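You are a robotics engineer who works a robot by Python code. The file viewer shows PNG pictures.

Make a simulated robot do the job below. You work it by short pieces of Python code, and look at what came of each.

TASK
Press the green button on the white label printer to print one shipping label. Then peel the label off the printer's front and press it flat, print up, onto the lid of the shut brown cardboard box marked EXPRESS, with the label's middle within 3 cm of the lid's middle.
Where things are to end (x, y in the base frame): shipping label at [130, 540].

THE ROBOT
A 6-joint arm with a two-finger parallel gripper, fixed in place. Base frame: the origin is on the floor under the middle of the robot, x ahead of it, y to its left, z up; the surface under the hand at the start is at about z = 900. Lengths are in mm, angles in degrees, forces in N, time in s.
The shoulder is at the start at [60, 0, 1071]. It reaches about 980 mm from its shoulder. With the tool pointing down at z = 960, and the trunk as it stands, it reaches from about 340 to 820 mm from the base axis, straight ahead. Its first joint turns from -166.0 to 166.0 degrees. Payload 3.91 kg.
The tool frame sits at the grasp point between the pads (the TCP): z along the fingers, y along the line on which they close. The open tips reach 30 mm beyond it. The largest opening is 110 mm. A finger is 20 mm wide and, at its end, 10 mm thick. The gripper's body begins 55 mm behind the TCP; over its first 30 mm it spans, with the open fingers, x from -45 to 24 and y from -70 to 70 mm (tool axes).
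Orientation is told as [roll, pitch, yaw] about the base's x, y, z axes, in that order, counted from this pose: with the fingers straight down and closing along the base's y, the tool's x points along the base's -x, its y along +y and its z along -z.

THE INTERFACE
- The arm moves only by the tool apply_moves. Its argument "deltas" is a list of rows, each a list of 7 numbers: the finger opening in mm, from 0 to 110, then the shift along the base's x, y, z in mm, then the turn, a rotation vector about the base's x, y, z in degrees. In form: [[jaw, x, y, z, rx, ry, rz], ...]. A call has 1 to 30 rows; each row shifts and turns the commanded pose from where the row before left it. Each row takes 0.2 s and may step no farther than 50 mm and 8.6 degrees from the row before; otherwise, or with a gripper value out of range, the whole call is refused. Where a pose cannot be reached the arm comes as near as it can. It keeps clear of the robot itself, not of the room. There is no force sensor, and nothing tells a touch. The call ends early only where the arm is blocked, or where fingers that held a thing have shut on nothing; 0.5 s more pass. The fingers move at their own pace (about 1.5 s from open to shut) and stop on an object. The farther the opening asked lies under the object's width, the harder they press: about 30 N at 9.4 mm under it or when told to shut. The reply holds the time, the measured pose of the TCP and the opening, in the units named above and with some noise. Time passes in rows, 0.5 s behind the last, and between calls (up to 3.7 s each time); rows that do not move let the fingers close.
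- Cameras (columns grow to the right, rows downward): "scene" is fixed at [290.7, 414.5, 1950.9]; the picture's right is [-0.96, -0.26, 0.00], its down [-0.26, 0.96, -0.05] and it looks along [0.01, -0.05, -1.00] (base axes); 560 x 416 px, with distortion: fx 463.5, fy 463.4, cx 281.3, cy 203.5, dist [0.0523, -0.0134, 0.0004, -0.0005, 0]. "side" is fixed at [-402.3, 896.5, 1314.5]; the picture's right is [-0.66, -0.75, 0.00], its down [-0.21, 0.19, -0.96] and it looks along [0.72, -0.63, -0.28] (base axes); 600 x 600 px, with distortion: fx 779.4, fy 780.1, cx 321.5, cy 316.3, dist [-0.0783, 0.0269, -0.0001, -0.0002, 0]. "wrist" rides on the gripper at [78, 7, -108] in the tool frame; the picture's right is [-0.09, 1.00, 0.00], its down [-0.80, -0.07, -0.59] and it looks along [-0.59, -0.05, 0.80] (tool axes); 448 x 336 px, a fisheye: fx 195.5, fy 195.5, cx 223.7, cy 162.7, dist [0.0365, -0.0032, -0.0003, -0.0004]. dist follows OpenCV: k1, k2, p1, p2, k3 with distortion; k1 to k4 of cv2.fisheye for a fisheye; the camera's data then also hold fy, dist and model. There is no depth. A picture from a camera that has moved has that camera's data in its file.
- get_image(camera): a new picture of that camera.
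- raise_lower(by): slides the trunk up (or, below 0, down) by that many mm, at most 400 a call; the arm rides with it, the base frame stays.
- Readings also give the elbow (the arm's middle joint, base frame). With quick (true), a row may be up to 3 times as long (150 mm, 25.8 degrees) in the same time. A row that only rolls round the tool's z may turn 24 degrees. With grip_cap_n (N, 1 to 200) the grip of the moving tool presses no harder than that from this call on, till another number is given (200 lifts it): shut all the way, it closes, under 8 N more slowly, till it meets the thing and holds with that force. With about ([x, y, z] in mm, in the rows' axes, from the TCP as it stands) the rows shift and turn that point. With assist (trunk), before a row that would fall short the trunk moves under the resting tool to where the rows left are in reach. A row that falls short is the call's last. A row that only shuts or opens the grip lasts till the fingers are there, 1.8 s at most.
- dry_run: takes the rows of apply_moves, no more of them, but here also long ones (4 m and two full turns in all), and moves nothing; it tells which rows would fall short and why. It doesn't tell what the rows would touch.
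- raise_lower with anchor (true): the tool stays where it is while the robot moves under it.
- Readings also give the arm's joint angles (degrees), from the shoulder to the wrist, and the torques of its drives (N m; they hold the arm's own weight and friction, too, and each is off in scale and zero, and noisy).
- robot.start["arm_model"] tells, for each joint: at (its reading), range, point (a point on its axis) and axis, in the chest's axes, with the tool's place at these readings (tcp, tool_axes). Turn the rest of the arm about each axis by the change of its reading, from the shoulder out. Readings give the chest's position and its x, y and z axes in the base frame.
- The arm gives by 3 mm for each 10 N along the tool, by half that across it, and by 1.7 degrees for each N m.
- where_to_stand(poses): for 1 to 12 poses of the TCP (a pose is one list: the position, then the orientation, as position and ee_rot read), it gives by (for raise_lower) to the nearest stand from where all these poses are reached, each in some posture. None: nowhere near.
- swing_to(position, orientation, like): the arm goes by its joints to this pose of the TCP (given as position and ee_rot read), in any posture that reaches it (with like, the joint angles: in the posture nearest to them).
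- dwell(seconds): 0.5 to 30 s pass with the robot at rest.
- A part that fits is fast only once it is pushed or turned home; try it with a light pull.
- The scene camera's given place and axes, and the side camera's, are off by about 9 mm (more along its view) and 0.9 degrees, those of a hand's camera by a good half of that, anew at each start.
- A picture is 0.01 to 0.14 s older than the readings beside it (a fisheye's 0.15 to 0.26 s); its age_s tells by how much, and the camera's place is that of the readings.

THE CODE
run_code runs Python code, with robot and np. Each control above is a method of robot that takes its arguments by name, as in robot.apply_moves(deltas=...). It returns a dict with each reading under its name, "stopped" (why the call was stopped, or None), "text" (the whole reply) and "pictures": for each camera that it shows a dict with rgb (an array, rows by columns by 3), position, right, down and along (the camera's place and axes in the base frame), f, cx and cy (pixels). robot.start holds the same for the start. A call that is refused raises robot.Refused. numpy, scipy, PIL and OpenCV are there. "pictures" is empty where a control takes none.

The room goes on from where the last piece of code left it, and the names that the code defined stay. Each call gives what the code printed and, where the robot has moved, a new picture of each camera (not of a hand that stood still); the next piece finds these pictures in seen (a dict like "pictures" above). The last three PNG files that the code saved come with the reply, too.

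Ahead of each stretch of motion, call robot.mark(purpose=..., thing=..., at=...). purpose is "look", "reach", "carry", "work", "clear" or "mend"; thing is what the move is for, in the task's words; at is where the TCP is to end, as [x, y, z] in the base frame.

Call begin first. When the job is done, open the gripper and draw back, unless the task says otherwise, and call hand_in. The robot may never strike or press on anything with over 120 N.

Request:
begin()

```text
The code runs in /workdir/runs/start0.
clock: 0.0
position: [293.0, 428.3, 1243.9]
ee_rot: [-0.1, 0.0, 0.0]
opening: 110.0
joint angles: [-61.5, 11.2, 0.0, 85.8, 0.0, 83.0, 61.5]
joint torques: [0.01, -16.23, -0.21, -8.93, -0.08, -0.01, 0.08]
elbow: [115.2, 98.0, 1456.4]
trunk travel left (down, up): [-496.0, 114.0]
chest position: [0.1, -0.1, 1071.4]
chest axes: [[1.0, -0.0001, 0.0], [0.0001, 1.0, -0.0001], [0.0, 0.0001, 1.0]]
at 0 s; pictures: scene, wrist, side
```

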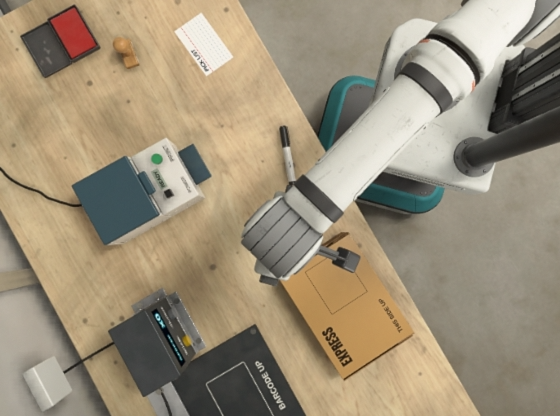

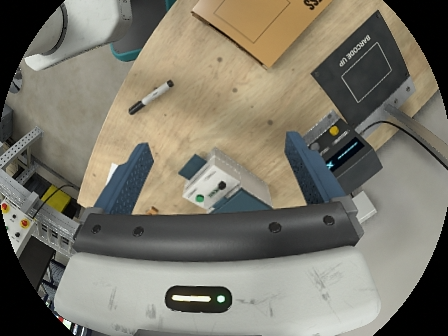

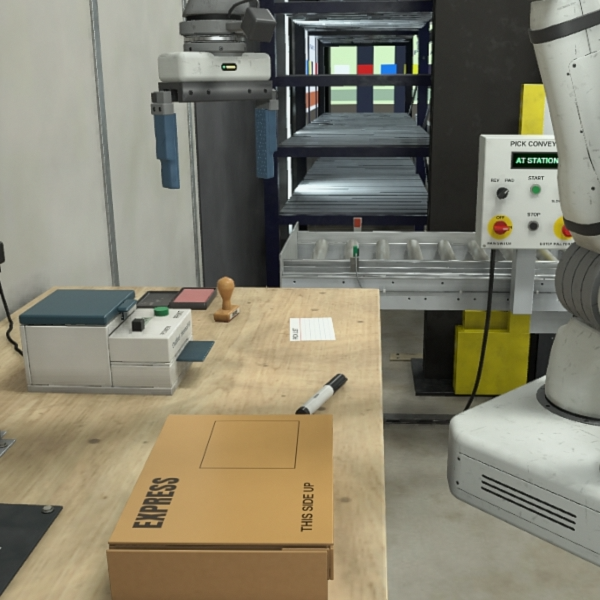

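```python
import cv2
from PIL import Image
S=robot.start
print(S.keys())
for k,v in S.items():
    if k not in('pictures',): print(k,v)
for c,p in S['pictures'].items():
    print(c,{k:v for k,v in p.items() if k!='rgb'})
def crop(p,x0,y0,x1,y1,s,name):
    im=Image.fromarray(p['rgb']).crop((x0,y0,x1,y1)).resize(((x1-x0)*s,(y1-y0)*s),Image.BICUBIC); im.save(name)
P=S['pictures']
crop(P['scene'],60,120,230,260,6,'a.png')
crop(P['side'],0,260,250,420,5,'b.png')
crop(P['wrist'],160,120,300,230,7,'c.png')
```

```text
dict_keys(['stopped', 'text', 'clock', 'position', 'ee_rot', 'opening', 'joint angles', 'joint torques', 'elbow', 'trunk travel left (down, up)', 'chest position', 'chest axes', 'pictures', 'arm_model'])
stopped None
text clock: 0.0
position: [293.0, 428.3, 1243.9]
ee_rot: [-0.1, 0.0, 0.0]
opening: 110.0
joint angles: [-61.5, 11.2, 0.0, 85.8, 0.0, 83.0, 61.5]
joint torques: [0.01, -16.23, -0.21, -8.93, -0.08, -0.01, 0.08]
elbow: [115.2, 98.0, 1456.4]
trunk travel left (down, up): [-496.0, 114.0]
chest position: [0.1, -0.1, 1071.4]
chest axes: [[1.0, -0.0001, 0.0], [0.0001, 1.0, -0.0001], [0.0, 0.0001, 1.0]]
clock 0.0
position [293.0, 428.3, 1243.9]
ee_rot [-0.1, 0.0, 0.0]
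opening 110.0
joint angles [-61.5, 11.2, 0.0, 85.8, 0.0, 83.0, 61.5]
joint torques [0.01, -16.23, -0.21, -8.93, -0.08, -0.01, 0.08]
elbow [115.2, 98.0, 1456.4]
trunk travel left (down, up) [-496.0, 114.0]
chest position [0.1, -0.1, 1071.4]
chest axes [[1.0, -0.0001, 0.0], [0.0001, 1.0, -0.0001], [0.0, 0.0001, 1.0]]
arm_model {'at': [-61.47, 11.18, 0.0, 85.81, 0.0, 83.02, 61.47], 'range': [[-164.0, 164.0], [-84.0, 118.0], [0.0, 0.0], [2.0, 147.0], [-164.0, 164.0], [-115.0, 115.0], [-172.0, 172.0]], 'point': [[60.0, -0.1, -159.8], [60.0, -0.1, 0.2], [71.1, 20.4, 117.9], [114.7, 100.6, 385.2], [173.0, 207.9, 408.4], [292.3, 427.3, 377.8], [292.3, 427.3, 307.8]], 'axis': [[0.0, 0.0001, -1.0], [-0.8786, 0.4776, 0.0], [0.0, 0.0, 0.0], [-0.8786, 0.4776, 0.0], [0.4741, 0.872, -0.1215], [-0.8786, 0.4776, 0.0], [0.0, 0.0, -1.0]], 'slides': [False, False, False, False, False, False, False], 'tcp': [292.3, 427.3, 172.8], 'tool_axes': [[-1.0, 0.0, 0.0], [0.0, 1.0, 0.0], [0.0, 0.0, -1.0]]}
scene {'position': array([ 290.7,  414.5, 1950.9]), 'right': array([-0.965 , -0.2621,  0.    ]), 'down': array([-0.2618,  0.9637, -0.0528]), 'along': array([ 0.0138, -0.051 , -0.9986]), 'f': 463.5, 'cx': 281.3, 'cy': 203.5, 'fy': 463.4, 'dist': array([ 0.0523, -0.0134,  0.0004, -0.0005,  0.    ]), 'model': 'radial', 'age_s': 0.022}
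wrist {'position': array([ 214.8,  434.4, 1351.7]), 'right': array([8.87e-02, 9.96e-01, 1.00e-04]), 'down': array([ 0.801 , -0.0713,  0.5944]), 'along': array([ 0.5921, -0.0527, -0.8042]), 'f': 195.5, 'cx': 223.7, 'cy': 162.7, 'fy': 195.5, 'dist': array([ 0.0365, -0.0032, -0.0003, -0.0004]), 'model': 'fisheye', 'age_s': 0.168}
side {'position': array([-402.3,  896.5, 1314.5]), 'right': array([-0.6616, -0.7498,  0.    ]), 'down': array([-0.2129,  0.1879, -0.9588]), 'along': array([ 0.719 , -0.6344, -0.284 ]), 'f': 779.4, 'cx': 321.5, 'cy': 316.3, 'fy': 780.1, 'dist': array([-0.0783,  0.0269, -0.0001, -0.0002,  0.    ]), 'model': 'radial', 'age_s': 0.025}
at 0 s; pictures: a.png, b.png, c.png
```

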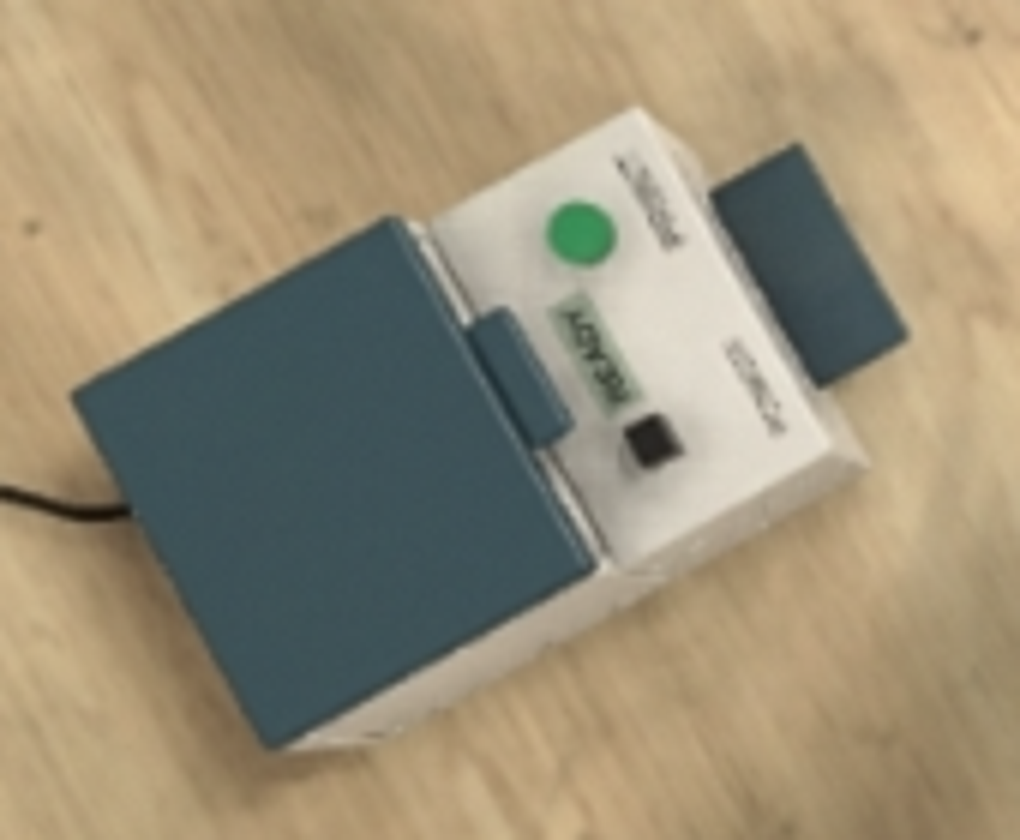

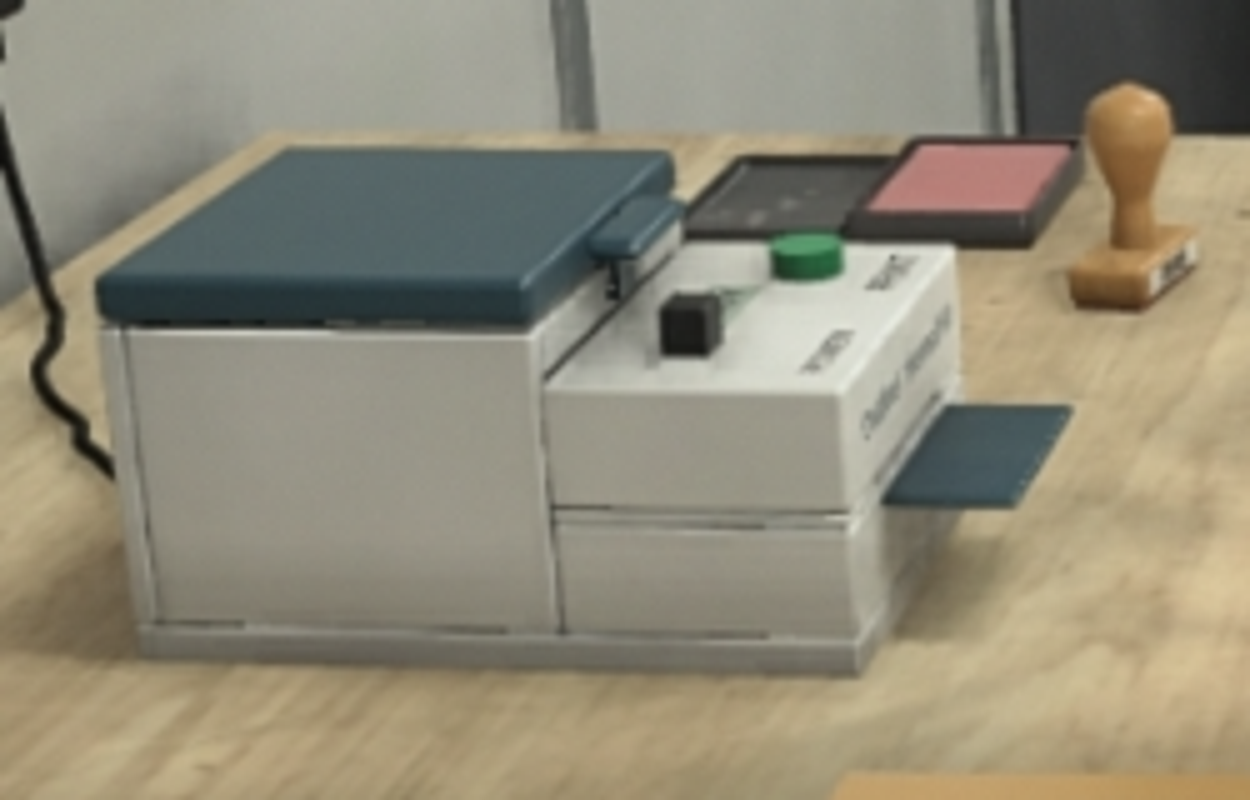

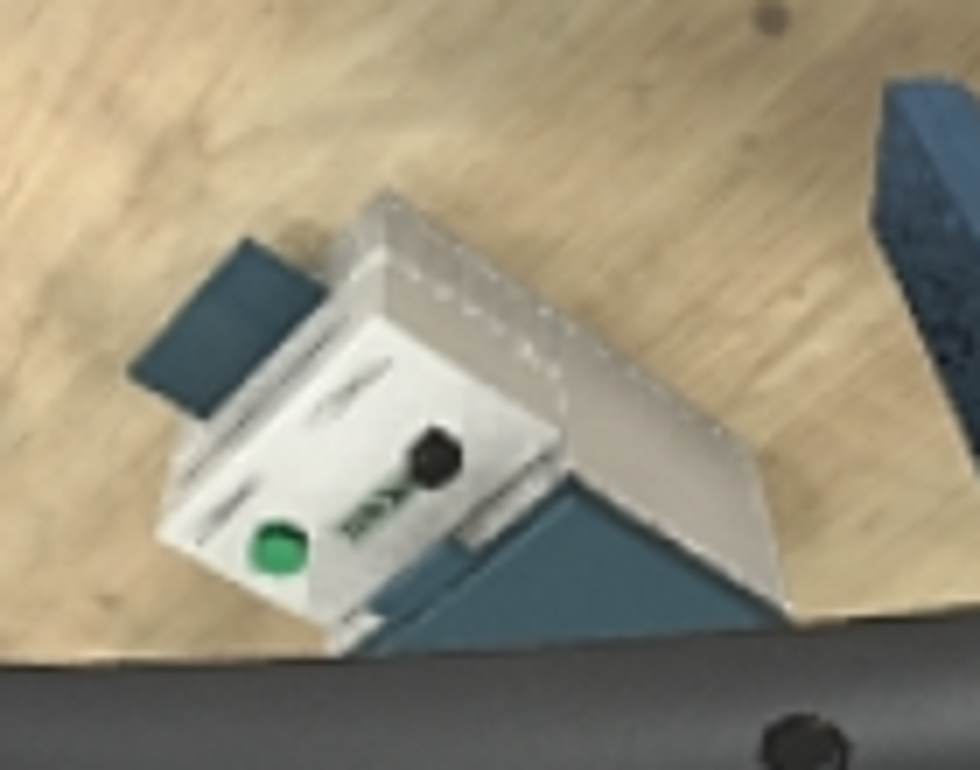

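```python
from scipy.spatial.transform import Rotation as Rot
from scipy.optimize import least_squares
def Kmat(p): return np.array([[p['f'],0,p['cx']],[0,p['fy'],p['cy']],[0,0,1.]])
def Rc(p): return np.array([p['right'],p['down'],p['along']]).T
def ray(p,uv):
    a=np.array([[uv]],float)
    if p['model']=='fisheye': n=cv2.fisheye.undistortPoints(a,Kmat(p),np.array(p['dist'],float))[0,0]
    else: n=cv2.undistortPoints(a,Kmat(p),np.array(p['dist'],float))[0,0]
    d=Rc(p)@np.array([n[0],n[1],1]); return np.array(p['position'],float),d/np.linalg.norm(d)
def proj(p,X):
    X=np.atleast_2d(np.array(X,float)); c=(X-p['position'])@Rc(p)
    if p['model']=='fisheye':
        r=np.hypot(c[:,0],c[:,1]); th=np.arctan2(r,c[:,2]); k=p['dist']
        td=th*(1+k[0]*th**2+k[1]*th**4+k[2]*th**6+k[3]*th**8)
        return np.c_[p['f']*td*c[:,0]/r+p['cx'],p['fy']*td*c[:,1]/r+p['cy']]
    return cv2.projectPoints(c,np.zeros(3),np.zeros(3),Kmat(p),np.array(p['dist'],float))[0][:,0]
def atz(p,uv,z):
    o,d=ray(p,uv); return o+d*(z-o[2])/d[2]
def tri(obs):
    A=np.zeros((3,3));b=np.zeros(3);rs=[ray(p,uv) for p,uv in obs]
    for o,d in rs:
        M=np.eye(3)-np.outer(d,d);A+=M;b+=M@o
    X=np.linalg.solve(A,b)
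    return X,[round(float(np.linalg.norm(np.cross(X-o,d))),1) for o,d in rs]
np.set_printoptions(precision=1,suppress=True)
def cs(x,y,x0,y0,s): return (x0+(x+.5)/s-.5,y0+(y+.5)/s-.5)
A=lambda x,y:cs(x,y,60,120,6);B=lambda x,y:cs(x,y,0,260,5);C=lambda x,y:cs(x,y,160,120,7)
F={'green':(A(580,234),B(806,244),C(277,551)),
'black':(A(648,441),B(692,298),C(436,462)),
'shelfR':(A(800,143),B(1074,405),C(127,373)),
'shelfL':(A(911,335),B(1019,505),C(249,237)),
'topFR':(A(638,107),B(951,245),C(160,538)),
'topFL':(A(832,447),B(840,391),C(378,318)),
'lidFL':(A(595,567),B(530,285),C(570,480)),
'baseFL':(A(870,463),B(860,673),C(385,188)),
}
for k,(a,b,c) in F.items():
    print(k,tri([(P['scene'],a),(P['side'],b),(P['wrist'],c)]),tri([(P['scene'],a),(P['side'],b)])[0],tri([(P['wrist'],c),(P['side'],b)])[0])
crop(P['scene'],230,180,430,400,5,'a.png')
crop(P['side'],80,360,400,600,4,'b.png')
crop(P['wrist'],110,0,360,130,5,'c.png')
```

```text
green (array([ 578.1,  342.7, 1002.3]), [2.8, 3.8, 5.3]) [ 576.7  345.5 1001.1] [590.4 337.2 995.9]
black (array([ 534.5,  405. , 1006.9]), [2.3, 2.4, 3.9]) [ 533.2  407.2 1006.6] [ 541.7  402.1 1003.1]
shelfR (array([526. , 286.9, 953.7]), [3.1, 3.1, 4.9]) [524.2 289.  952.1] [536.8 281.  947.1]
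shelfL (array([470.2, 343.4, 950.6]), [3.8, 2.8, 5.1]) [467.5 345.4 949.3] [479.6 339.  944.5]
topFR (array([574. , 295.8, 994.8]), [3.3, 4.1, 5.0]) [572.5 297.7 992.7] [588.  289.4 987.5]
topFL (array([479.1, 391. , 991.9]), [4.1, 3.7, 5.5]) [476.4 393.6 990.7] [489.9 387.  985.7]
lidFL (array([ 537.2,  450.6, 1018.4]), [2.4, 3.1, 4.0]) [ 535.7  453.  1018.7] [ 544.   448.5 1015. ]
baseFL (array([479.6, 390.4, 909.8]), [4.4, 3.2, 5.8]) [476.4 393.3 909.3] [489.5 386.3 903.1]
at 0 s; pictures: a.png, b.png, c.png
```

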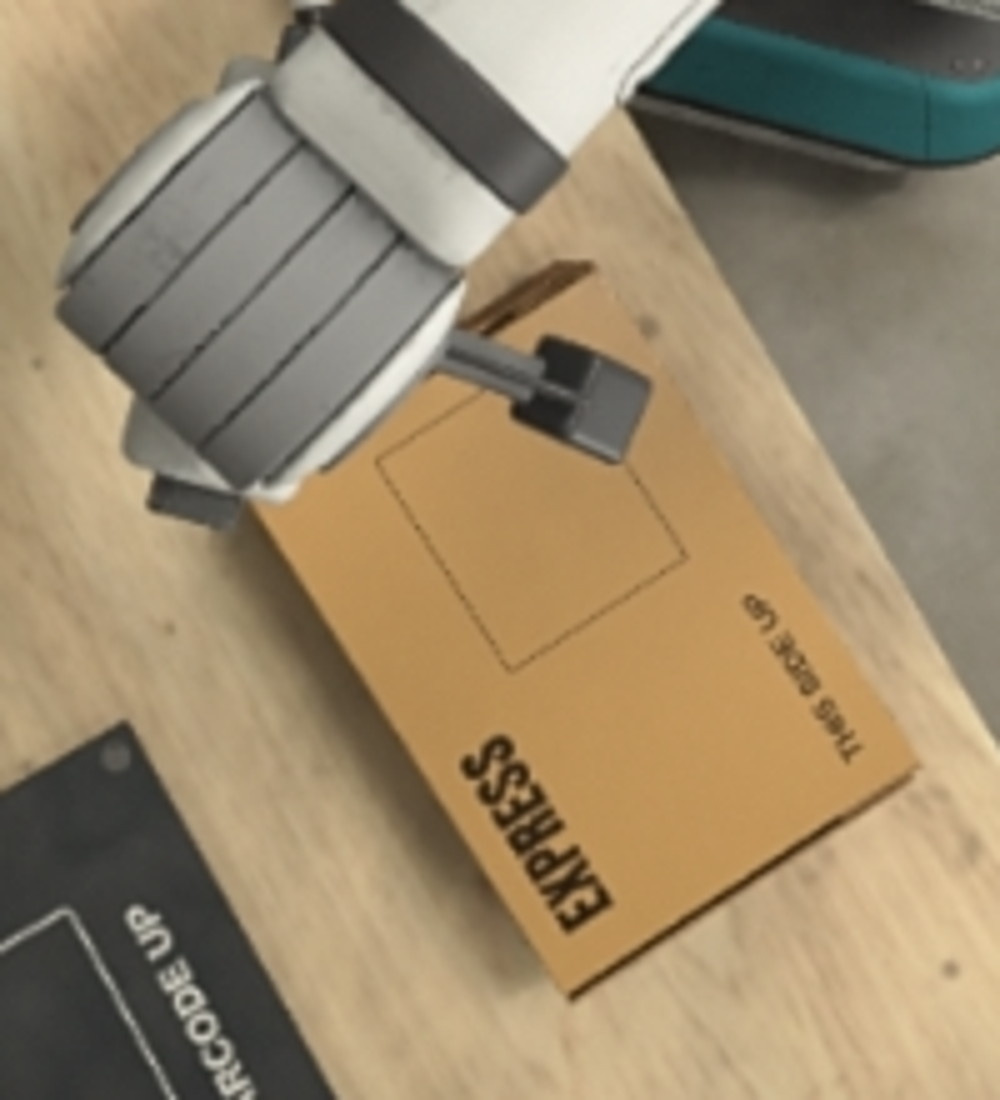

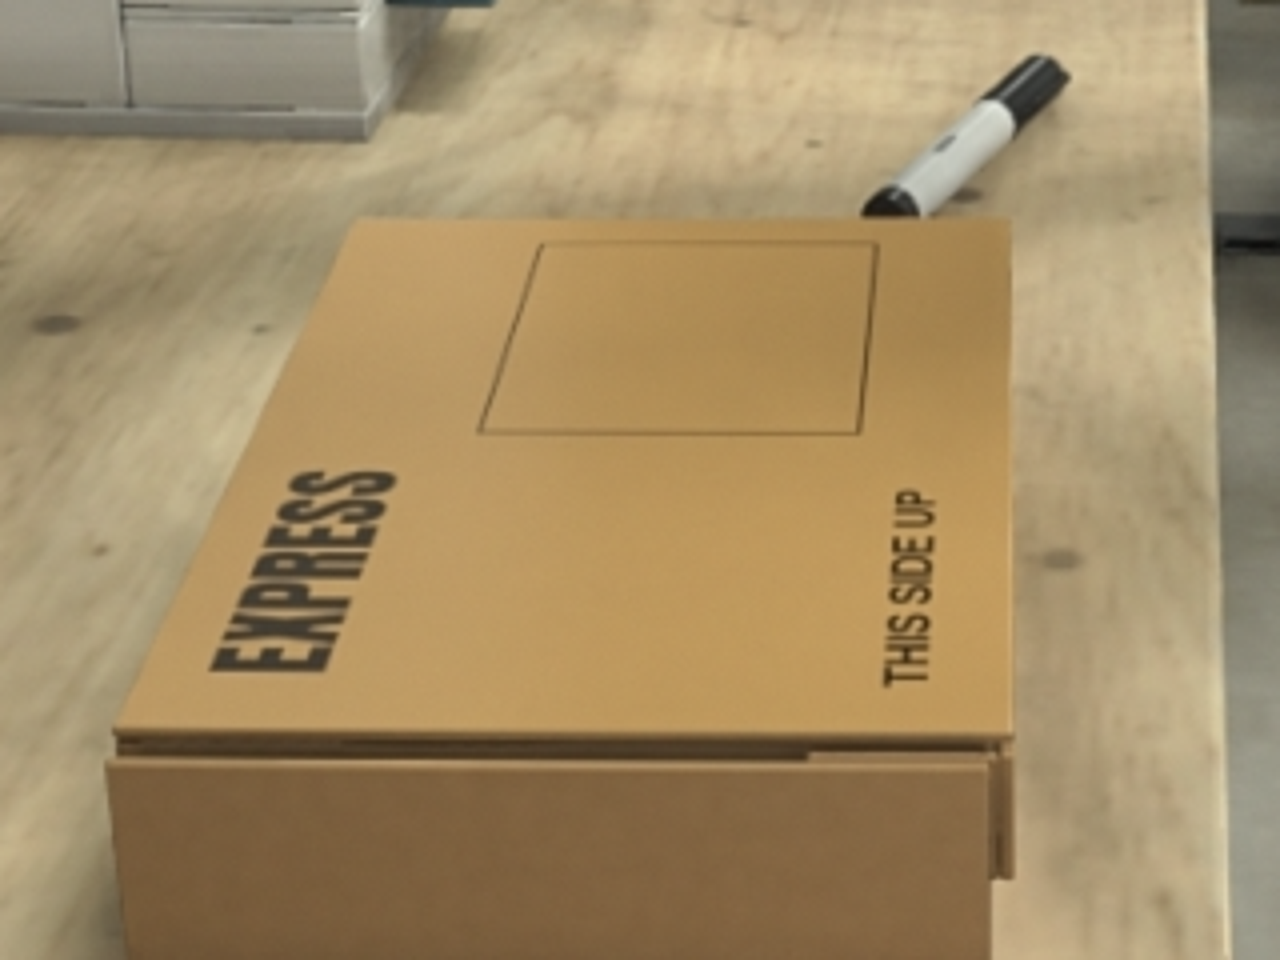

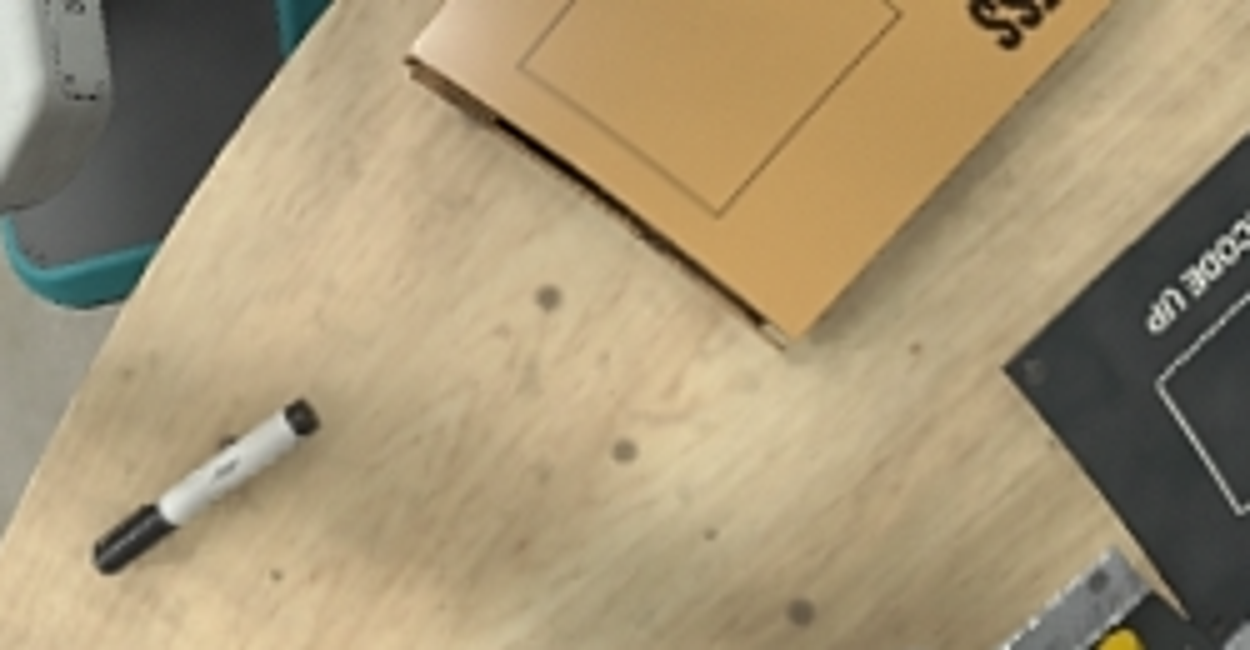

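```python
A2=lambda x,y:cs(x,y,230,180,5);B2=lambda x,y:cs(x,y,80,360,4);C2=lambda x,y:cs(x,y,110,0,5)
G={'b_nearL':(A2(567,995),B2(113,729),None),
'b_nearR':(A2(917,765),B2(1012,733),None),
'b_farR':(A2(597,272),B2(1011,219),C2(408,53)),
'b_farL':(None,B2(356,219),C2(797,339)),
'r1':(A2(377,461),B2(542,243),C2(718,216)),
'r2':(A2(512,672),B2(479,432),C2(901,14)),
'r3':(A2(688,559),B2(860,433),None),
'r4':(None,B2(878,243),C2(520,67)),
}
names=['scene','side','wrist']
for k,o in G.items():
    print(k,tri([(P[n],u) for n,u in zip(names,o) if u is not None]))
crop(P['side'],130,0,310,210,5,'a.png')
crop(P['wrist'],60,110,390,240,4,'b.png')
tcp=np.array(S['position'])
for y in(55,65,-55,-65):
  for x in (-10,10):
    X=tcp+[x,y,-30]; print(x,y,(proj(P['side'],X)[0]+.5-[130,0])*5,(proj(P['wrist'],X)[0]+.5-[60,110])*4)
```

```text
b_nearL (array([ 90. , 677.5, 983.1]), [1.3, 1.3])
b_nearR (array([-24.1, 550.2, 984.3]), [1.0, 1.0])
b_farR (array([156.4, 387.1, 983.6]), [5.4, 1.0, 5.4])
b_farL (array([276.9, 513.7, 979.8]), [0.4, 0.4])
r1 (array([224.9, 487.8, 983.4]), [5.5, 1.6, 5.2])
r2 (array([149.2, 556.7, 981.5]), [5.7, 1.2, 5.3])
r3 (array([ 86.9, 495. , 985.1]), [1.6, 1.6])
r4 (array([170.9, 421.3, 981.5]), [0.3, 0.3])
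-10 55 [249.  954.1] [930.9  58.8]
10 55 [197.8 945. ] [922.1 143.6]
-10 65 [205.9 958.5] [977.2  56.9]
10 65 [155.2 949.3] [965.8 140.9]
-10 -55 [681.6 910.3] [390.5 101.4]
10 -55 [627.1 902.5] [414.6 181.3]
-10 -65 [717.6 906.7] [347.  106.6]
10 -65 [662.8 899.1] [373.1 184.9]
at 0 s; pictures: a.png, b.png
```

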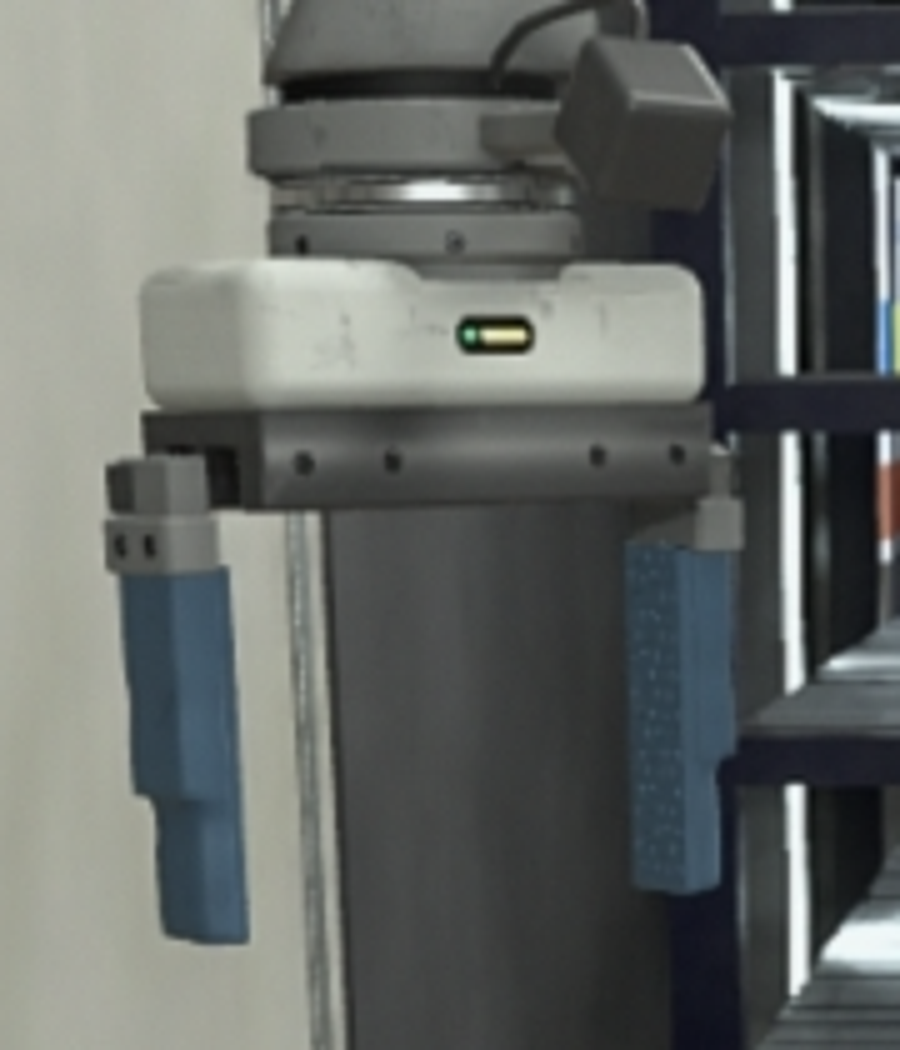

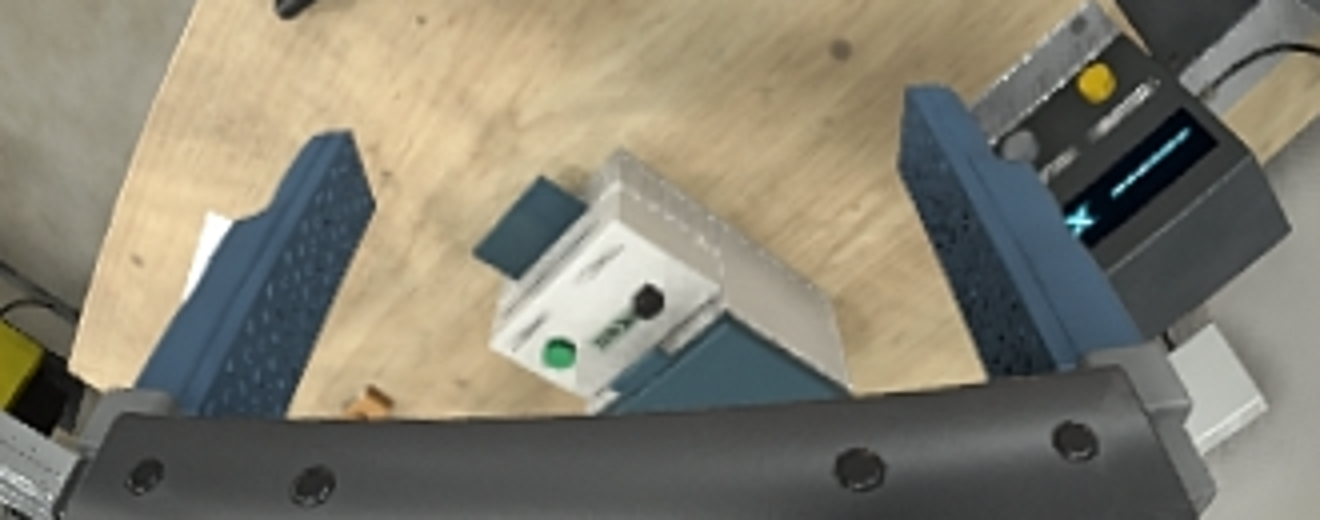

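```python
def avg(c,n=6):
    ps=[robot.get_image(camera=c)['pictures'][c] for _ in range(n)]
    p=dict(ps[-1]); p['rgb']=np.mean([q['rgb'].astype(float) for q in ps],0).round().astype(np.uint8)
    for k in('position','right','down','along'): p[k]=np.mean([q[k] for q in ps],0)
    return p
r=robot.get_image(camera='scene'); print(r['text'])
P0={c:avg(c) for c in names}
crop(P0['scene'],0,0,560,416,3,'a.png')
crop(P0['side'],0,260,420,600,3,'b.png')
crop(P0['wrist'],60,0,448,230,4,'c.png')
```

```text
taken
at 0 s; pictures: a.png, b.png, c.png
```

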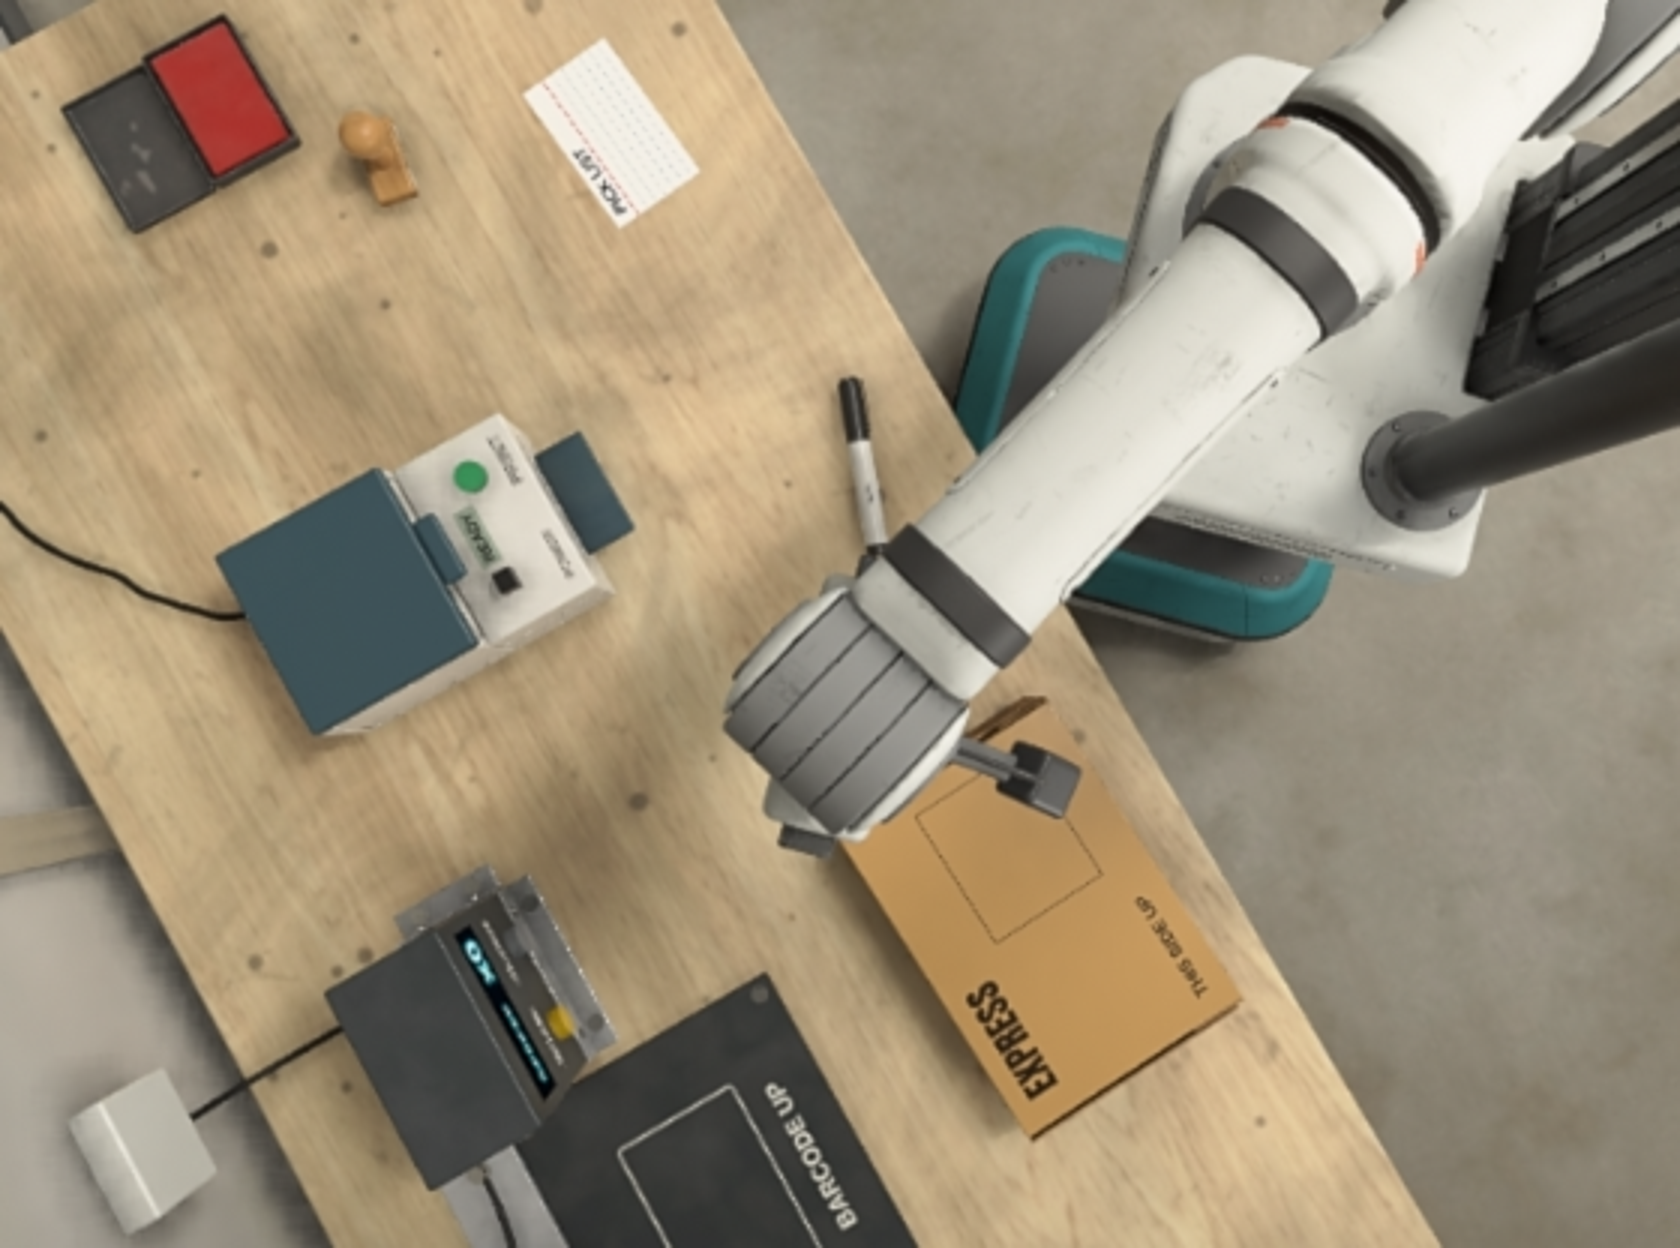

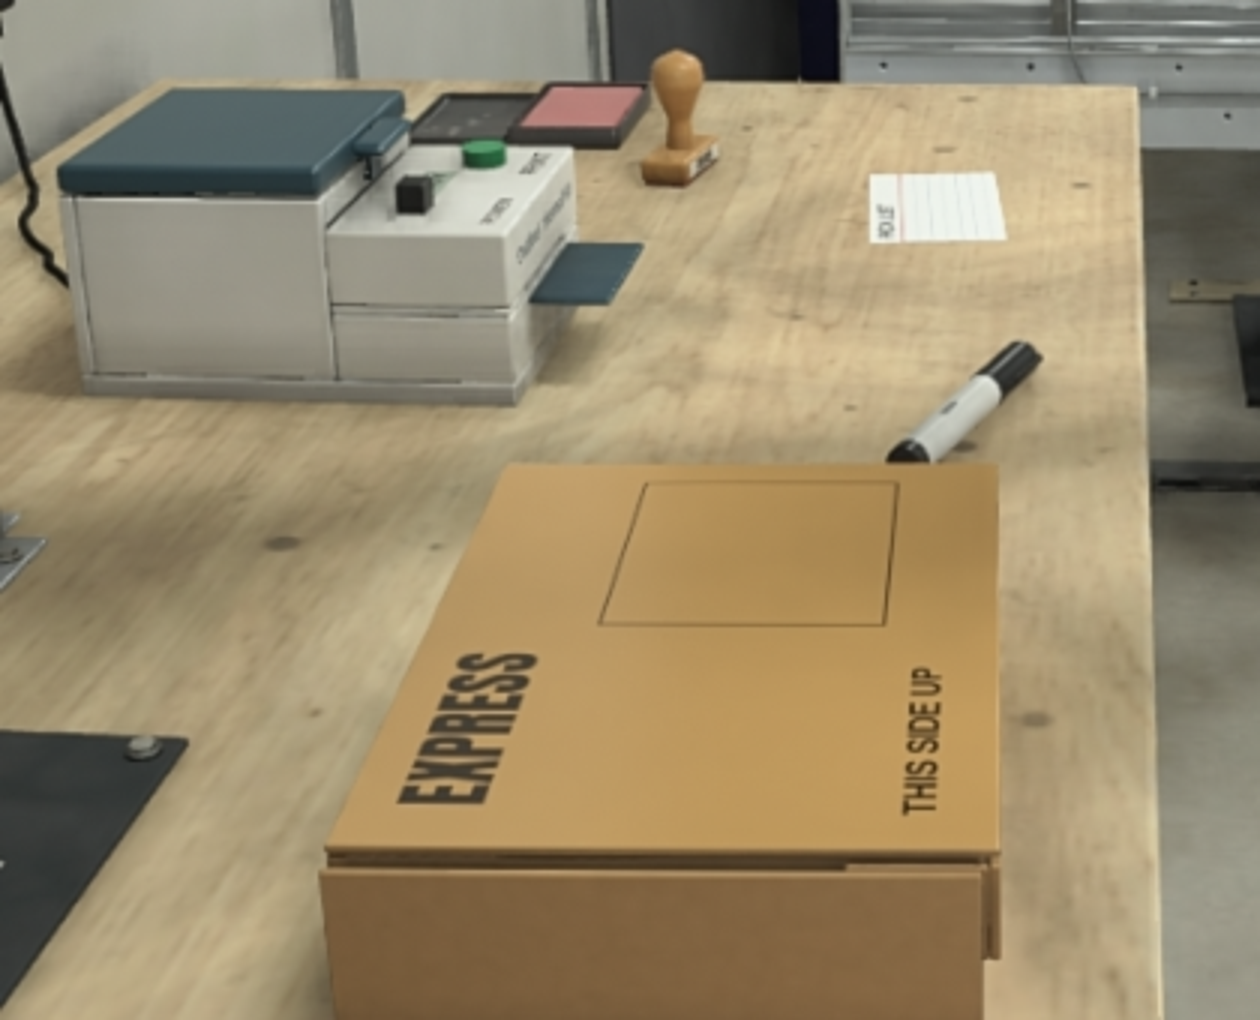

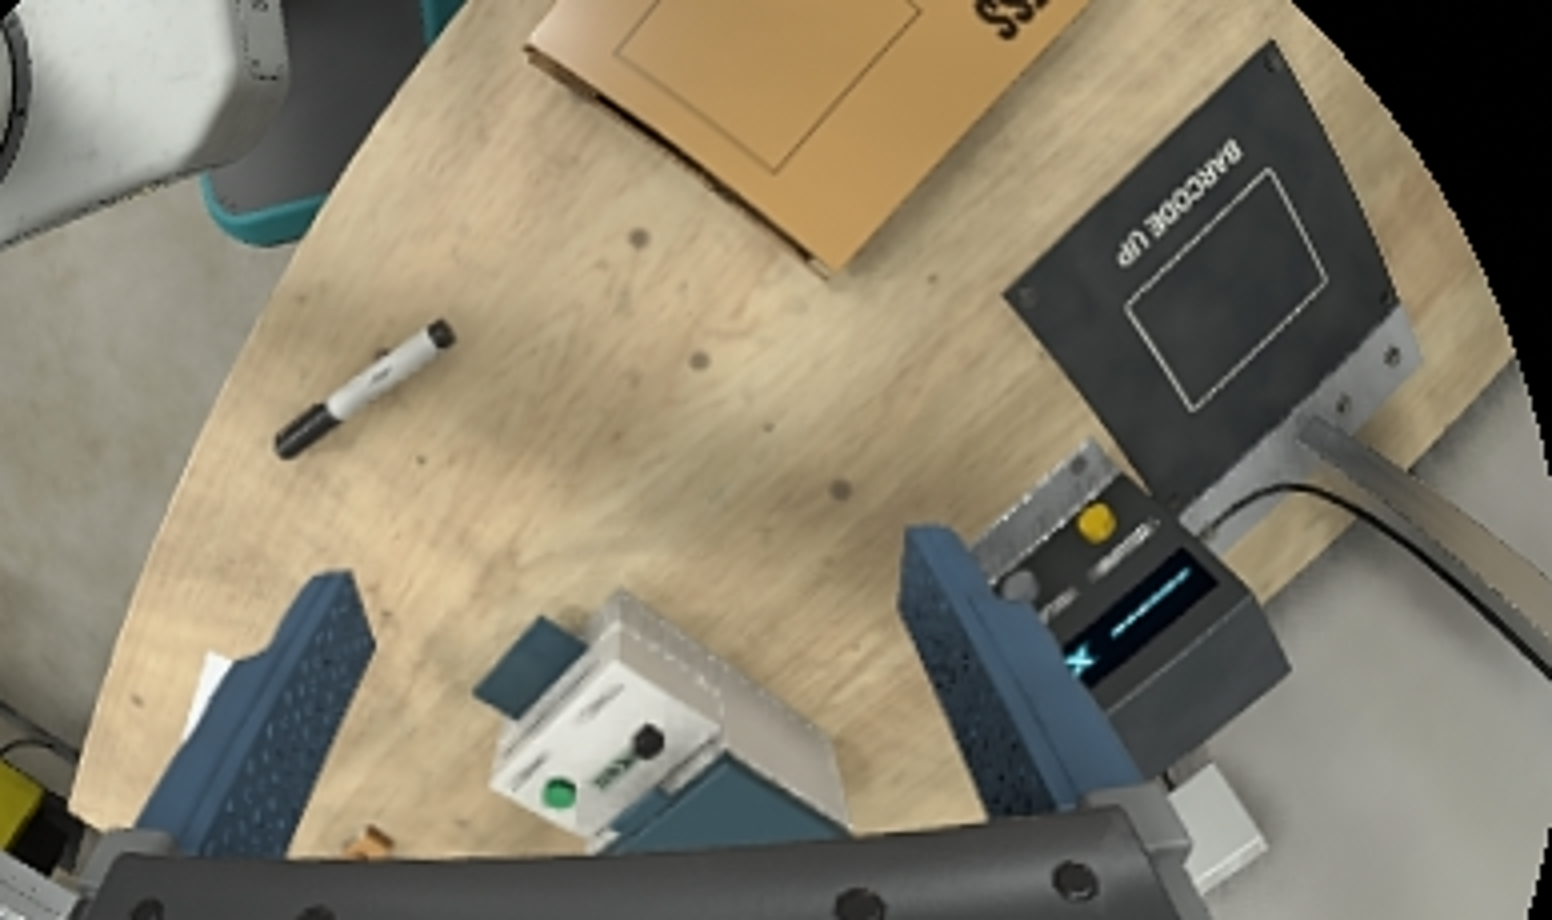

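```python
R0=np.diag([-1.,1,-1])
def Rtool(e): return Rot.from_euler('xyz',e,degrees=True).as_matrix()@R0
def eul(R): return Rot.from_matrix(R@R0.T).as_euler('xyz',degrees=True)
def corr(p,d):
    # d: shift (camera axes) and rotvec (camera axes, deg)
    q=dict(p); R=Rc(p); u,_,vt=np.linalg.svd(R); R=u@vt
    q['position']=np.array(p['position'])+R@d[:3]
    R2=R@Rot.from_rotvec(d[3:],degrees=True).as_matrix()
    q['right'],q['down'],q['along']=R2.T; return q
A3=lambda x,y:cs(x,y,0,0,3);B3=lambda x,y:cs(x,y,0,260,3);C3=lambda x,y:cs(x,y,60,0,4)
H={'t_k1':(A3(638,801),B3(283,543),C3(840,490)),
't_k2':(A3(713,758),B3(435,547),C3(768,427)),
't_k3':(A3(790,917),B3(314,712),C3(932,279)),
't_k4':(A3(788,483),B3(850,407),C3(421,460)),
't_k5':(A3(1079,736),B3(1034,719),None),
't_k6':(A3(679,29),B3(1081,185),C3(137,700)),
't_k7':(A3(533,5),B3(944,149),None),
't_c1':(A3(700,171),B3(1006,239),C3(208,652)),
't_c2':(A3(621,228),B3(870,243),None),
't_c3':(A3(524,95),B3(869,174),None),
't_c4':(A3(604,38),B3(994,172),None),
'mat':(A3(766,972),B3(188,739),C3(1003,294)),
'm1':(A3(731,1085),None,C3(1126,308)),
'm2':(A3(620,1154),None,C3(1193,411)),
'yel':(A3(560,1021),None,C3(1097,524)),
}
OBS=[]  # (cam name, picture, point name, uv)
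for D in (F,G,H):
    for k,o in D.items():
        for n,u in zip(names,o):
            if u is not None: OBS.append((n,P0[n],k,u))
KN=[] # known points (cam, pic, X, uv, sigma)
B4=lambda x,y:cs(x,y,130,0,5)
Rs=Rtool(S['ee_rot'])
for t,u in [((10,55,30),C3(907,527)),((-10,55,30),C3(898,604)),((10,-55,30),C3(350,571)),((-10,-55,30),C3(376,645))]:
    KN.append(('wrist',P0['wrist'],tcp+Rs@t,u,1.2))
for t,u in [((10,55,30),B4(248,941)),((10,-55,30),B4(686,894)),((-10,-55,30),B4(634,886))]:
    KN.append(('side',P0['side'],tcp+Rs@t,u,1.0))
LEVEL={'table':lambda k:k.startswith('t_'),'lid':lambda k:k[:2]=='b_' or k in('r1','r2','r3','r4'),'shelf':lambda k:k.startswith('shelf'),'top':lambda k:k.startswith('top')}
def BA(verbose=True):
    global DC,PT
    ks=sorted({o[2] for o in OBS}); ks=[k for k in ks if sum(o[2]==k for o in OBS)>1]
    X0=np.array([tri([(o[1],o[3]) for o in OBS if o[2]==k])[0] for k in ks])
    ob=[o for o in OBS if o[2] in ks]
    def res(x):
        d={n:x[6*i:6*i+6] for i,n in enumerate(names)}; X=x[18:].reshape(-1,3); r=[];cache={}
        def cc(n,p):
            if id(p) not in cache: cache[id(p)]=corr(p,d[n])
            return cache[id(p)]
        for n,p,k,u in ob: r+=list((proj(cc(n,p),X[ks.index(k)])[0]-u)/0.5)
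        for n,p,Xk,u,s in KN: r+=list((proj(cc(n,p),Xk)[0]-u)/s)
        for n in names:
            s=np.array([6,6,10,.6,.6,.6])*(0.65 if n=='wrist' else 1); r+=list(d[n]/s)
        for f in LEVEL.values():
            z=np.array([X[i,2] for i,k in enumerate(ks) if f(k)])
            if len(z): r+=list((z-z.mean())/0.7)
        return np.array(r)
    s=least_squares(res,np.r_[np.zeros(18),X0.ravel()],loss='soft_l1',f_scale=2)
    DC={n:s.x[6*i:6*i+6] for i,n in enumerate(names)};PT=dict(zip(ks,s.x[18:].reshape(-1,3)))
    cov=np.sqrt(np.diag(np.linalg.inv(s.jac.T@s.jac)))
    if verbose:
        print({k:np.round(v,2).tolist() for k,v in DC.items()}); r=res(s.x); print('rms',np.sqrt(np.mean(r**2)))
        for i,o in enumerate(ob):
            if np.hypot(*r[2*i:2*i+2])>2.5: print('big',o[0],o[2],r[2*i:2*i+2]*.5)
        print('known',r[2*len(ob):2*len(ob)+2*len(KN)])
        for i,k in enumerate(ks): print(k,PT[k],cov[18+3*i:21+3*i])
BA()
```

```text
{'scene': [-1.83, 4.09, 9.47, 0.08, -0.27, -0.03], 'side': [-1.91, -5.26, 6.38, -0.55, -0.07, 0.39], 'wrist': [4.84, -5.31, 2.28, 0.12, 0.52, -0.0]}
rms 0.5152285058789797
big wrist lidFL [-0.1  1.6]
known [-0.5 -0.8 -0.3  0.9  1.3 -0.7  1.3  0.4  0.8  0.1  0.4 -0.5 -0.3 -0.4]
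b_farL [272.  520.  982.4] [1.6 1.1 2.2]
b_farR [158.  392.2 982.1] [1.4 1.3 2.2]
b_nearL [ 97.  678.2 982.3] [2.  2.1 2.3]
b_nearR [-17.4 550.9 982.3] [2.3 1.8 2.3]
baseFL [480.8 396.2 905.4] [2.8 1.6 3. ]
black [ 535.4  410.  1003. ] [3.1 1.6 2.3]
green [579.9 348.  996.5] [3.4 1.9 2.4]
lidFL [ 538.   455.6 1015.6] [3.1 1.5 2.2]
m1 [300.1 718.  913. ] [2.2 3.2 5.9]
m2 [364.6 784.8 913.1] [2.7 3.7 5.8]
mat [296.8 635.6 907.4] [1.9 1.8 2.9]
r1 [226.  492.4 982.7] [1.4 1.1 2.2]
r2 [151.1 560.2 982.5] [1.6 1.4 2.2]
r3 [ 93.1 496.6 982.6] [1.8 1.4 2.2]
r4 [168.4 428.6 982.6] [1.4 1.2 2.2]
shelfL [471.2 348.8 945.7] [2.7 1.7 2.6]
shelfR [528.6 291.7 946.3] [3.2 2.1 2.6]
t_c1 [504.5  71.7 904.4] [3.4 3.7 2.9]
t_c2 [550.4 130.4 904.2] [3.6 3.3 2.9]
t_c3 [647.9  51.8 904.5] [4.5 4.  2.9]
t_c4 [601.1  -6.6 904.4] [4.2 4.4 2.9]
t_k1 [421.3 540.6 904.2] [2.4 1.4 2.9]
t_k2 [376.9 496.2 904.2] [2.1 1.3 2.9]
t_k3 [290.  592.7 904.4] [1.8 1.5 2.9]
t_k4 [377.6 283.5 904.3] [2.2 2.  2.9]
t_k5 [120.1 409.6 904.5] [1.7 1.7 2.9]
t_k6 [548.3 -28.2 904.2] [3.9 4.6 2.9]
t_k7 [659.1 -16.8 904.3] [4.7 4.6 2.9]
topFL [480.2 396.4 987.3] [2.6 1.5 2.3]
topFR [576.6 300.7 987.5] [3.5 2.1 2.3]
yel [425.5 694.7 957. ] [2.8 2.7 4.7]
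at 0 s; pictures: none, as the robot has not moved
```

```python
AM=S['arm_model']
def fk(q,chest=(0.1,-0.1,1071.4)):
    R=np.eye(3);t=np.zeros(3);pts=[]
    for i in range(7):
        a=np.array(AM['axis'][i]);p=np.array(AM['point'][i])
        pts.append(R@p+t+chest)
        if not a.any(): continue
        Ri=Rot.from_rotvec(a/np.linalg.norm(a)*(q[i]-AM['at'][i]),degrees=True).as_matrix()
        t=t+R@(p-Ri@p);R=R@Ri
    return R@np.array(AM['tcp'])+t+chest,R@np.array(AM['tool_axes']).T,pts
def ik(p,R,q0,chest=(0.1,-0.1,1071.4)):
    idx=[0,1,3,4,5,6]
    def f(x):
        q=np.zeros(7);q[idx]=x;a,b,_=fk(q,chest)
        return np.r_[a-p,3*Rot.from_matrix(b@R.T).as_rotvec(degrees=True)]
    s=least_squares(f,np.array(q0,float)[idx]);q=np.zeros(7);q[idx]=s.x;return q,s.cost
u=np.array([1,1,0])/2**.5; v=np.array([-1,1,0])/2**.5; Z=np.array([0,0,1.])
def Rg(az,el,sgn=1):
    # fingers point to azimuth az, el degrees below level; closing axis in the upright plane
    h=np.array([np.cos(np.radians(az)),np.sin(np.radians(az)),0]);e=np.radians(el)
    z=h*np.cos(e)-Z*np.sin(e);y=sgn*(h*np.sin(e)+Z*np.cos(e));return np.array([np.cross(y,z),y,z]).T
q=S['joint angles'];print(fk(q)[0])
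qb,c=ik(np.array([580,348,1026.]),Rg(45,90),q);print(qb,c,eul(Rg(45,90)))
for az in(45,0,-45,90):
  for el in(15,25,45):
    R=Rg(az,el);p=np.array([490,310,947])-30*R[:,2]
    for q0 in([-30,30,0,130,60,40,20],[-30,30,0,130,0,-40,90],[-30,30,0,130,-60,40,140]):
        qq,c=ik(p,R,q0);print(az,el,qq,round(c,2),fk(qq)[2][5])
```

```text
[ 292.3  427.5 1244.1]
[-33.8  38.3   0.   78.1  -0.   63.5  78.8] 2.1464637102785105e-27 [  0.   0. -45.]
45 15 [-29.   35.2   0.  143.4 163.9  73.6 -89.6] 0.0 [ 329.5  149.5 1007.8]
45 15 [-29.1  35.2   0.  143.4 -16.1 -73.6  90.4] 0.0 [ 329.5  149.5 1007.8]
45 15 [-29.1  35.2   0.  143.4 -16.1 -73.6  90.4] 0.0 [ 329.5  149.5 1007.8]
45 25 [-29.7  28.5   0.  142.1 163.3  56.  -87. ] 0.0 [ 339.4  159.4 1046.3]
45 25 [-29.7  28.5   0.  142.1 -16.7 -56.   93. ] 0.0 [ 339.4  159.4 1046.3]
45 25 [-29.7  28.5   0.  142.1 -16.7 -56.   93. ] 0.0 [ 339.4  159.4 1046.3]
45 45 [-31.7  20.6   0.  134.4 153.3  21.3 -74.4] 0.0 [ 372.5  192.5 1113.2]
45 45 [-31.7  20.6   0.  134.4 -26.7 -21.3 105.6] 0.0 [ 372.5  192.5 1113.2]
45 45 [-31.7  20.6   0.  134.4 -26.7 -21.3 105.6] 0.0 [ 372.5  192.5 1113.2]
0 15 [-56.8  37.3   0.  133.2  59.3 -70.   81.6] 0.0 [ 263.   310.  1007.8]
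0 15 [-56.8  37.3   0.  133.2  59.3 -70.   81.6] 0.0 [ 263.   310.  1007.8]
0 15 [ -56.8   37.3    0.   133.2 -120.7   70.   261.6] 0.0 [ 263.   310.  1007.8]
0 25 [-55.   31.6   0.  132.7  62.6 -56.8  74.6] 0.0 [ 277.   310.  1046.3]
0 25 [-55.   31.6   0.  132.7  62.6 -56.8  74.6] 0.0 [ 277.   310.  1046.3]
0 25 [ -55.    31.6    0.   132.7 -117.4   56.8  254.6] 0.0 [ 277.   310.  1046.3]
0 45 [-49.6  24.2   0.  127.5  82.8 -32.9  48.3] 0.0 [ 323.8  310.  1113.2]
0 45 [-49.6  24.2   0.  127.5  82.8 -32.9  48.3] 0.0 [ 323.8  310.  1113.2]
0 45 [-49.6  24.2   0.  127.5 -97.2  32.9 228.3] 0.0 [ 323.8  310.  1113.2]
-45 15 [-60.2  48.4   0.  101.5 110.5 -84.4  60.9] 0.0 [ 329.5  470.5 1007.8]
-45 15 [-60.2  48.4   0.  101.5 110.5 -84.4  60.9] 0.0 [ 329.5  470.5 1007.8]
-45 15 [-60.2  48.4   0.  101.5 -69.5  84.4 240.9] 0.0 [ 329.5  470.5 1007.8]
-45 25 [-58.8  43.7   0.  102.9 115.1 -76.4  56.7] 0.0 [ 339.4  460.6 1046.3]
-45 25 [-58.8  43.7   0.  102.9 115.1 -76.4  56.7] 0.0 [ 339.4  460.6 1046.3]
-45 25 [-58.8  43.7   0.  102.9 -64.9  76.4 236.7] 0.0 [ 339.4  460.6 1046.3]
-45 45 [-53.8  35.8   0.  104.6 127.4 -61.6  44.2] 0.0 [ 372.5  427.5 1113.2]
-45 45 [-53.8  35.8   0.  104.6 127.4 -61.6  44.2] 0.0 [ 372.5  427.5 1113.2]
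-45 45 [-53.9  35.8   0.  104.6 -52.6  61.6 224.2] 0.0 [ 372.5  427.5 1113.2]
90 15 [-10.9  40.9   0.  121.6  95.8  72.4 -71.9] 0.0 [ 490.    83.  1007.8]
90 15 [-11.   40.9   0.  121.6 -84.2 -72.4 108.1] 0.0 [ 490.    83.  1007.8]
90 15 [-11.   40.9   0.  121.6 -84.2 -72.4 108.1] 0.0 [ 490.    83.  1007.8]
90 25 [-12.7  35.8   0.  121.8  91.5  62.2 -65.1] 0.0 [ 490.    97.  1046.3]
90 25 [-12.7  35.8   0.  121.8 -88.5 -62.2 114.9] 0.0 [ 490.    97.  1046.3]
90 25 [-12.7  35.8   0.  121.8 -88.5 -62.2 114.9] 0.0 [ 490.    97.  1046.3]
90 45 [-18.5  28.4   0.  119.3  74.3  44.2 -43.2] 0.0 [ 490.   143.8 1113.2]
90 45 [ -18.5   28.4    0.   119.3 -105.7  -44.2  136.8] 0.0 [ 490.   143.8 1113.2]
90 45 [ -18.5   28.4    0.   119.3 -105.7  -44.2  136.8] 0.0 [ 490.   143.8 1113.2]
at 0 s; pictures: none, as the robot has not moved
```

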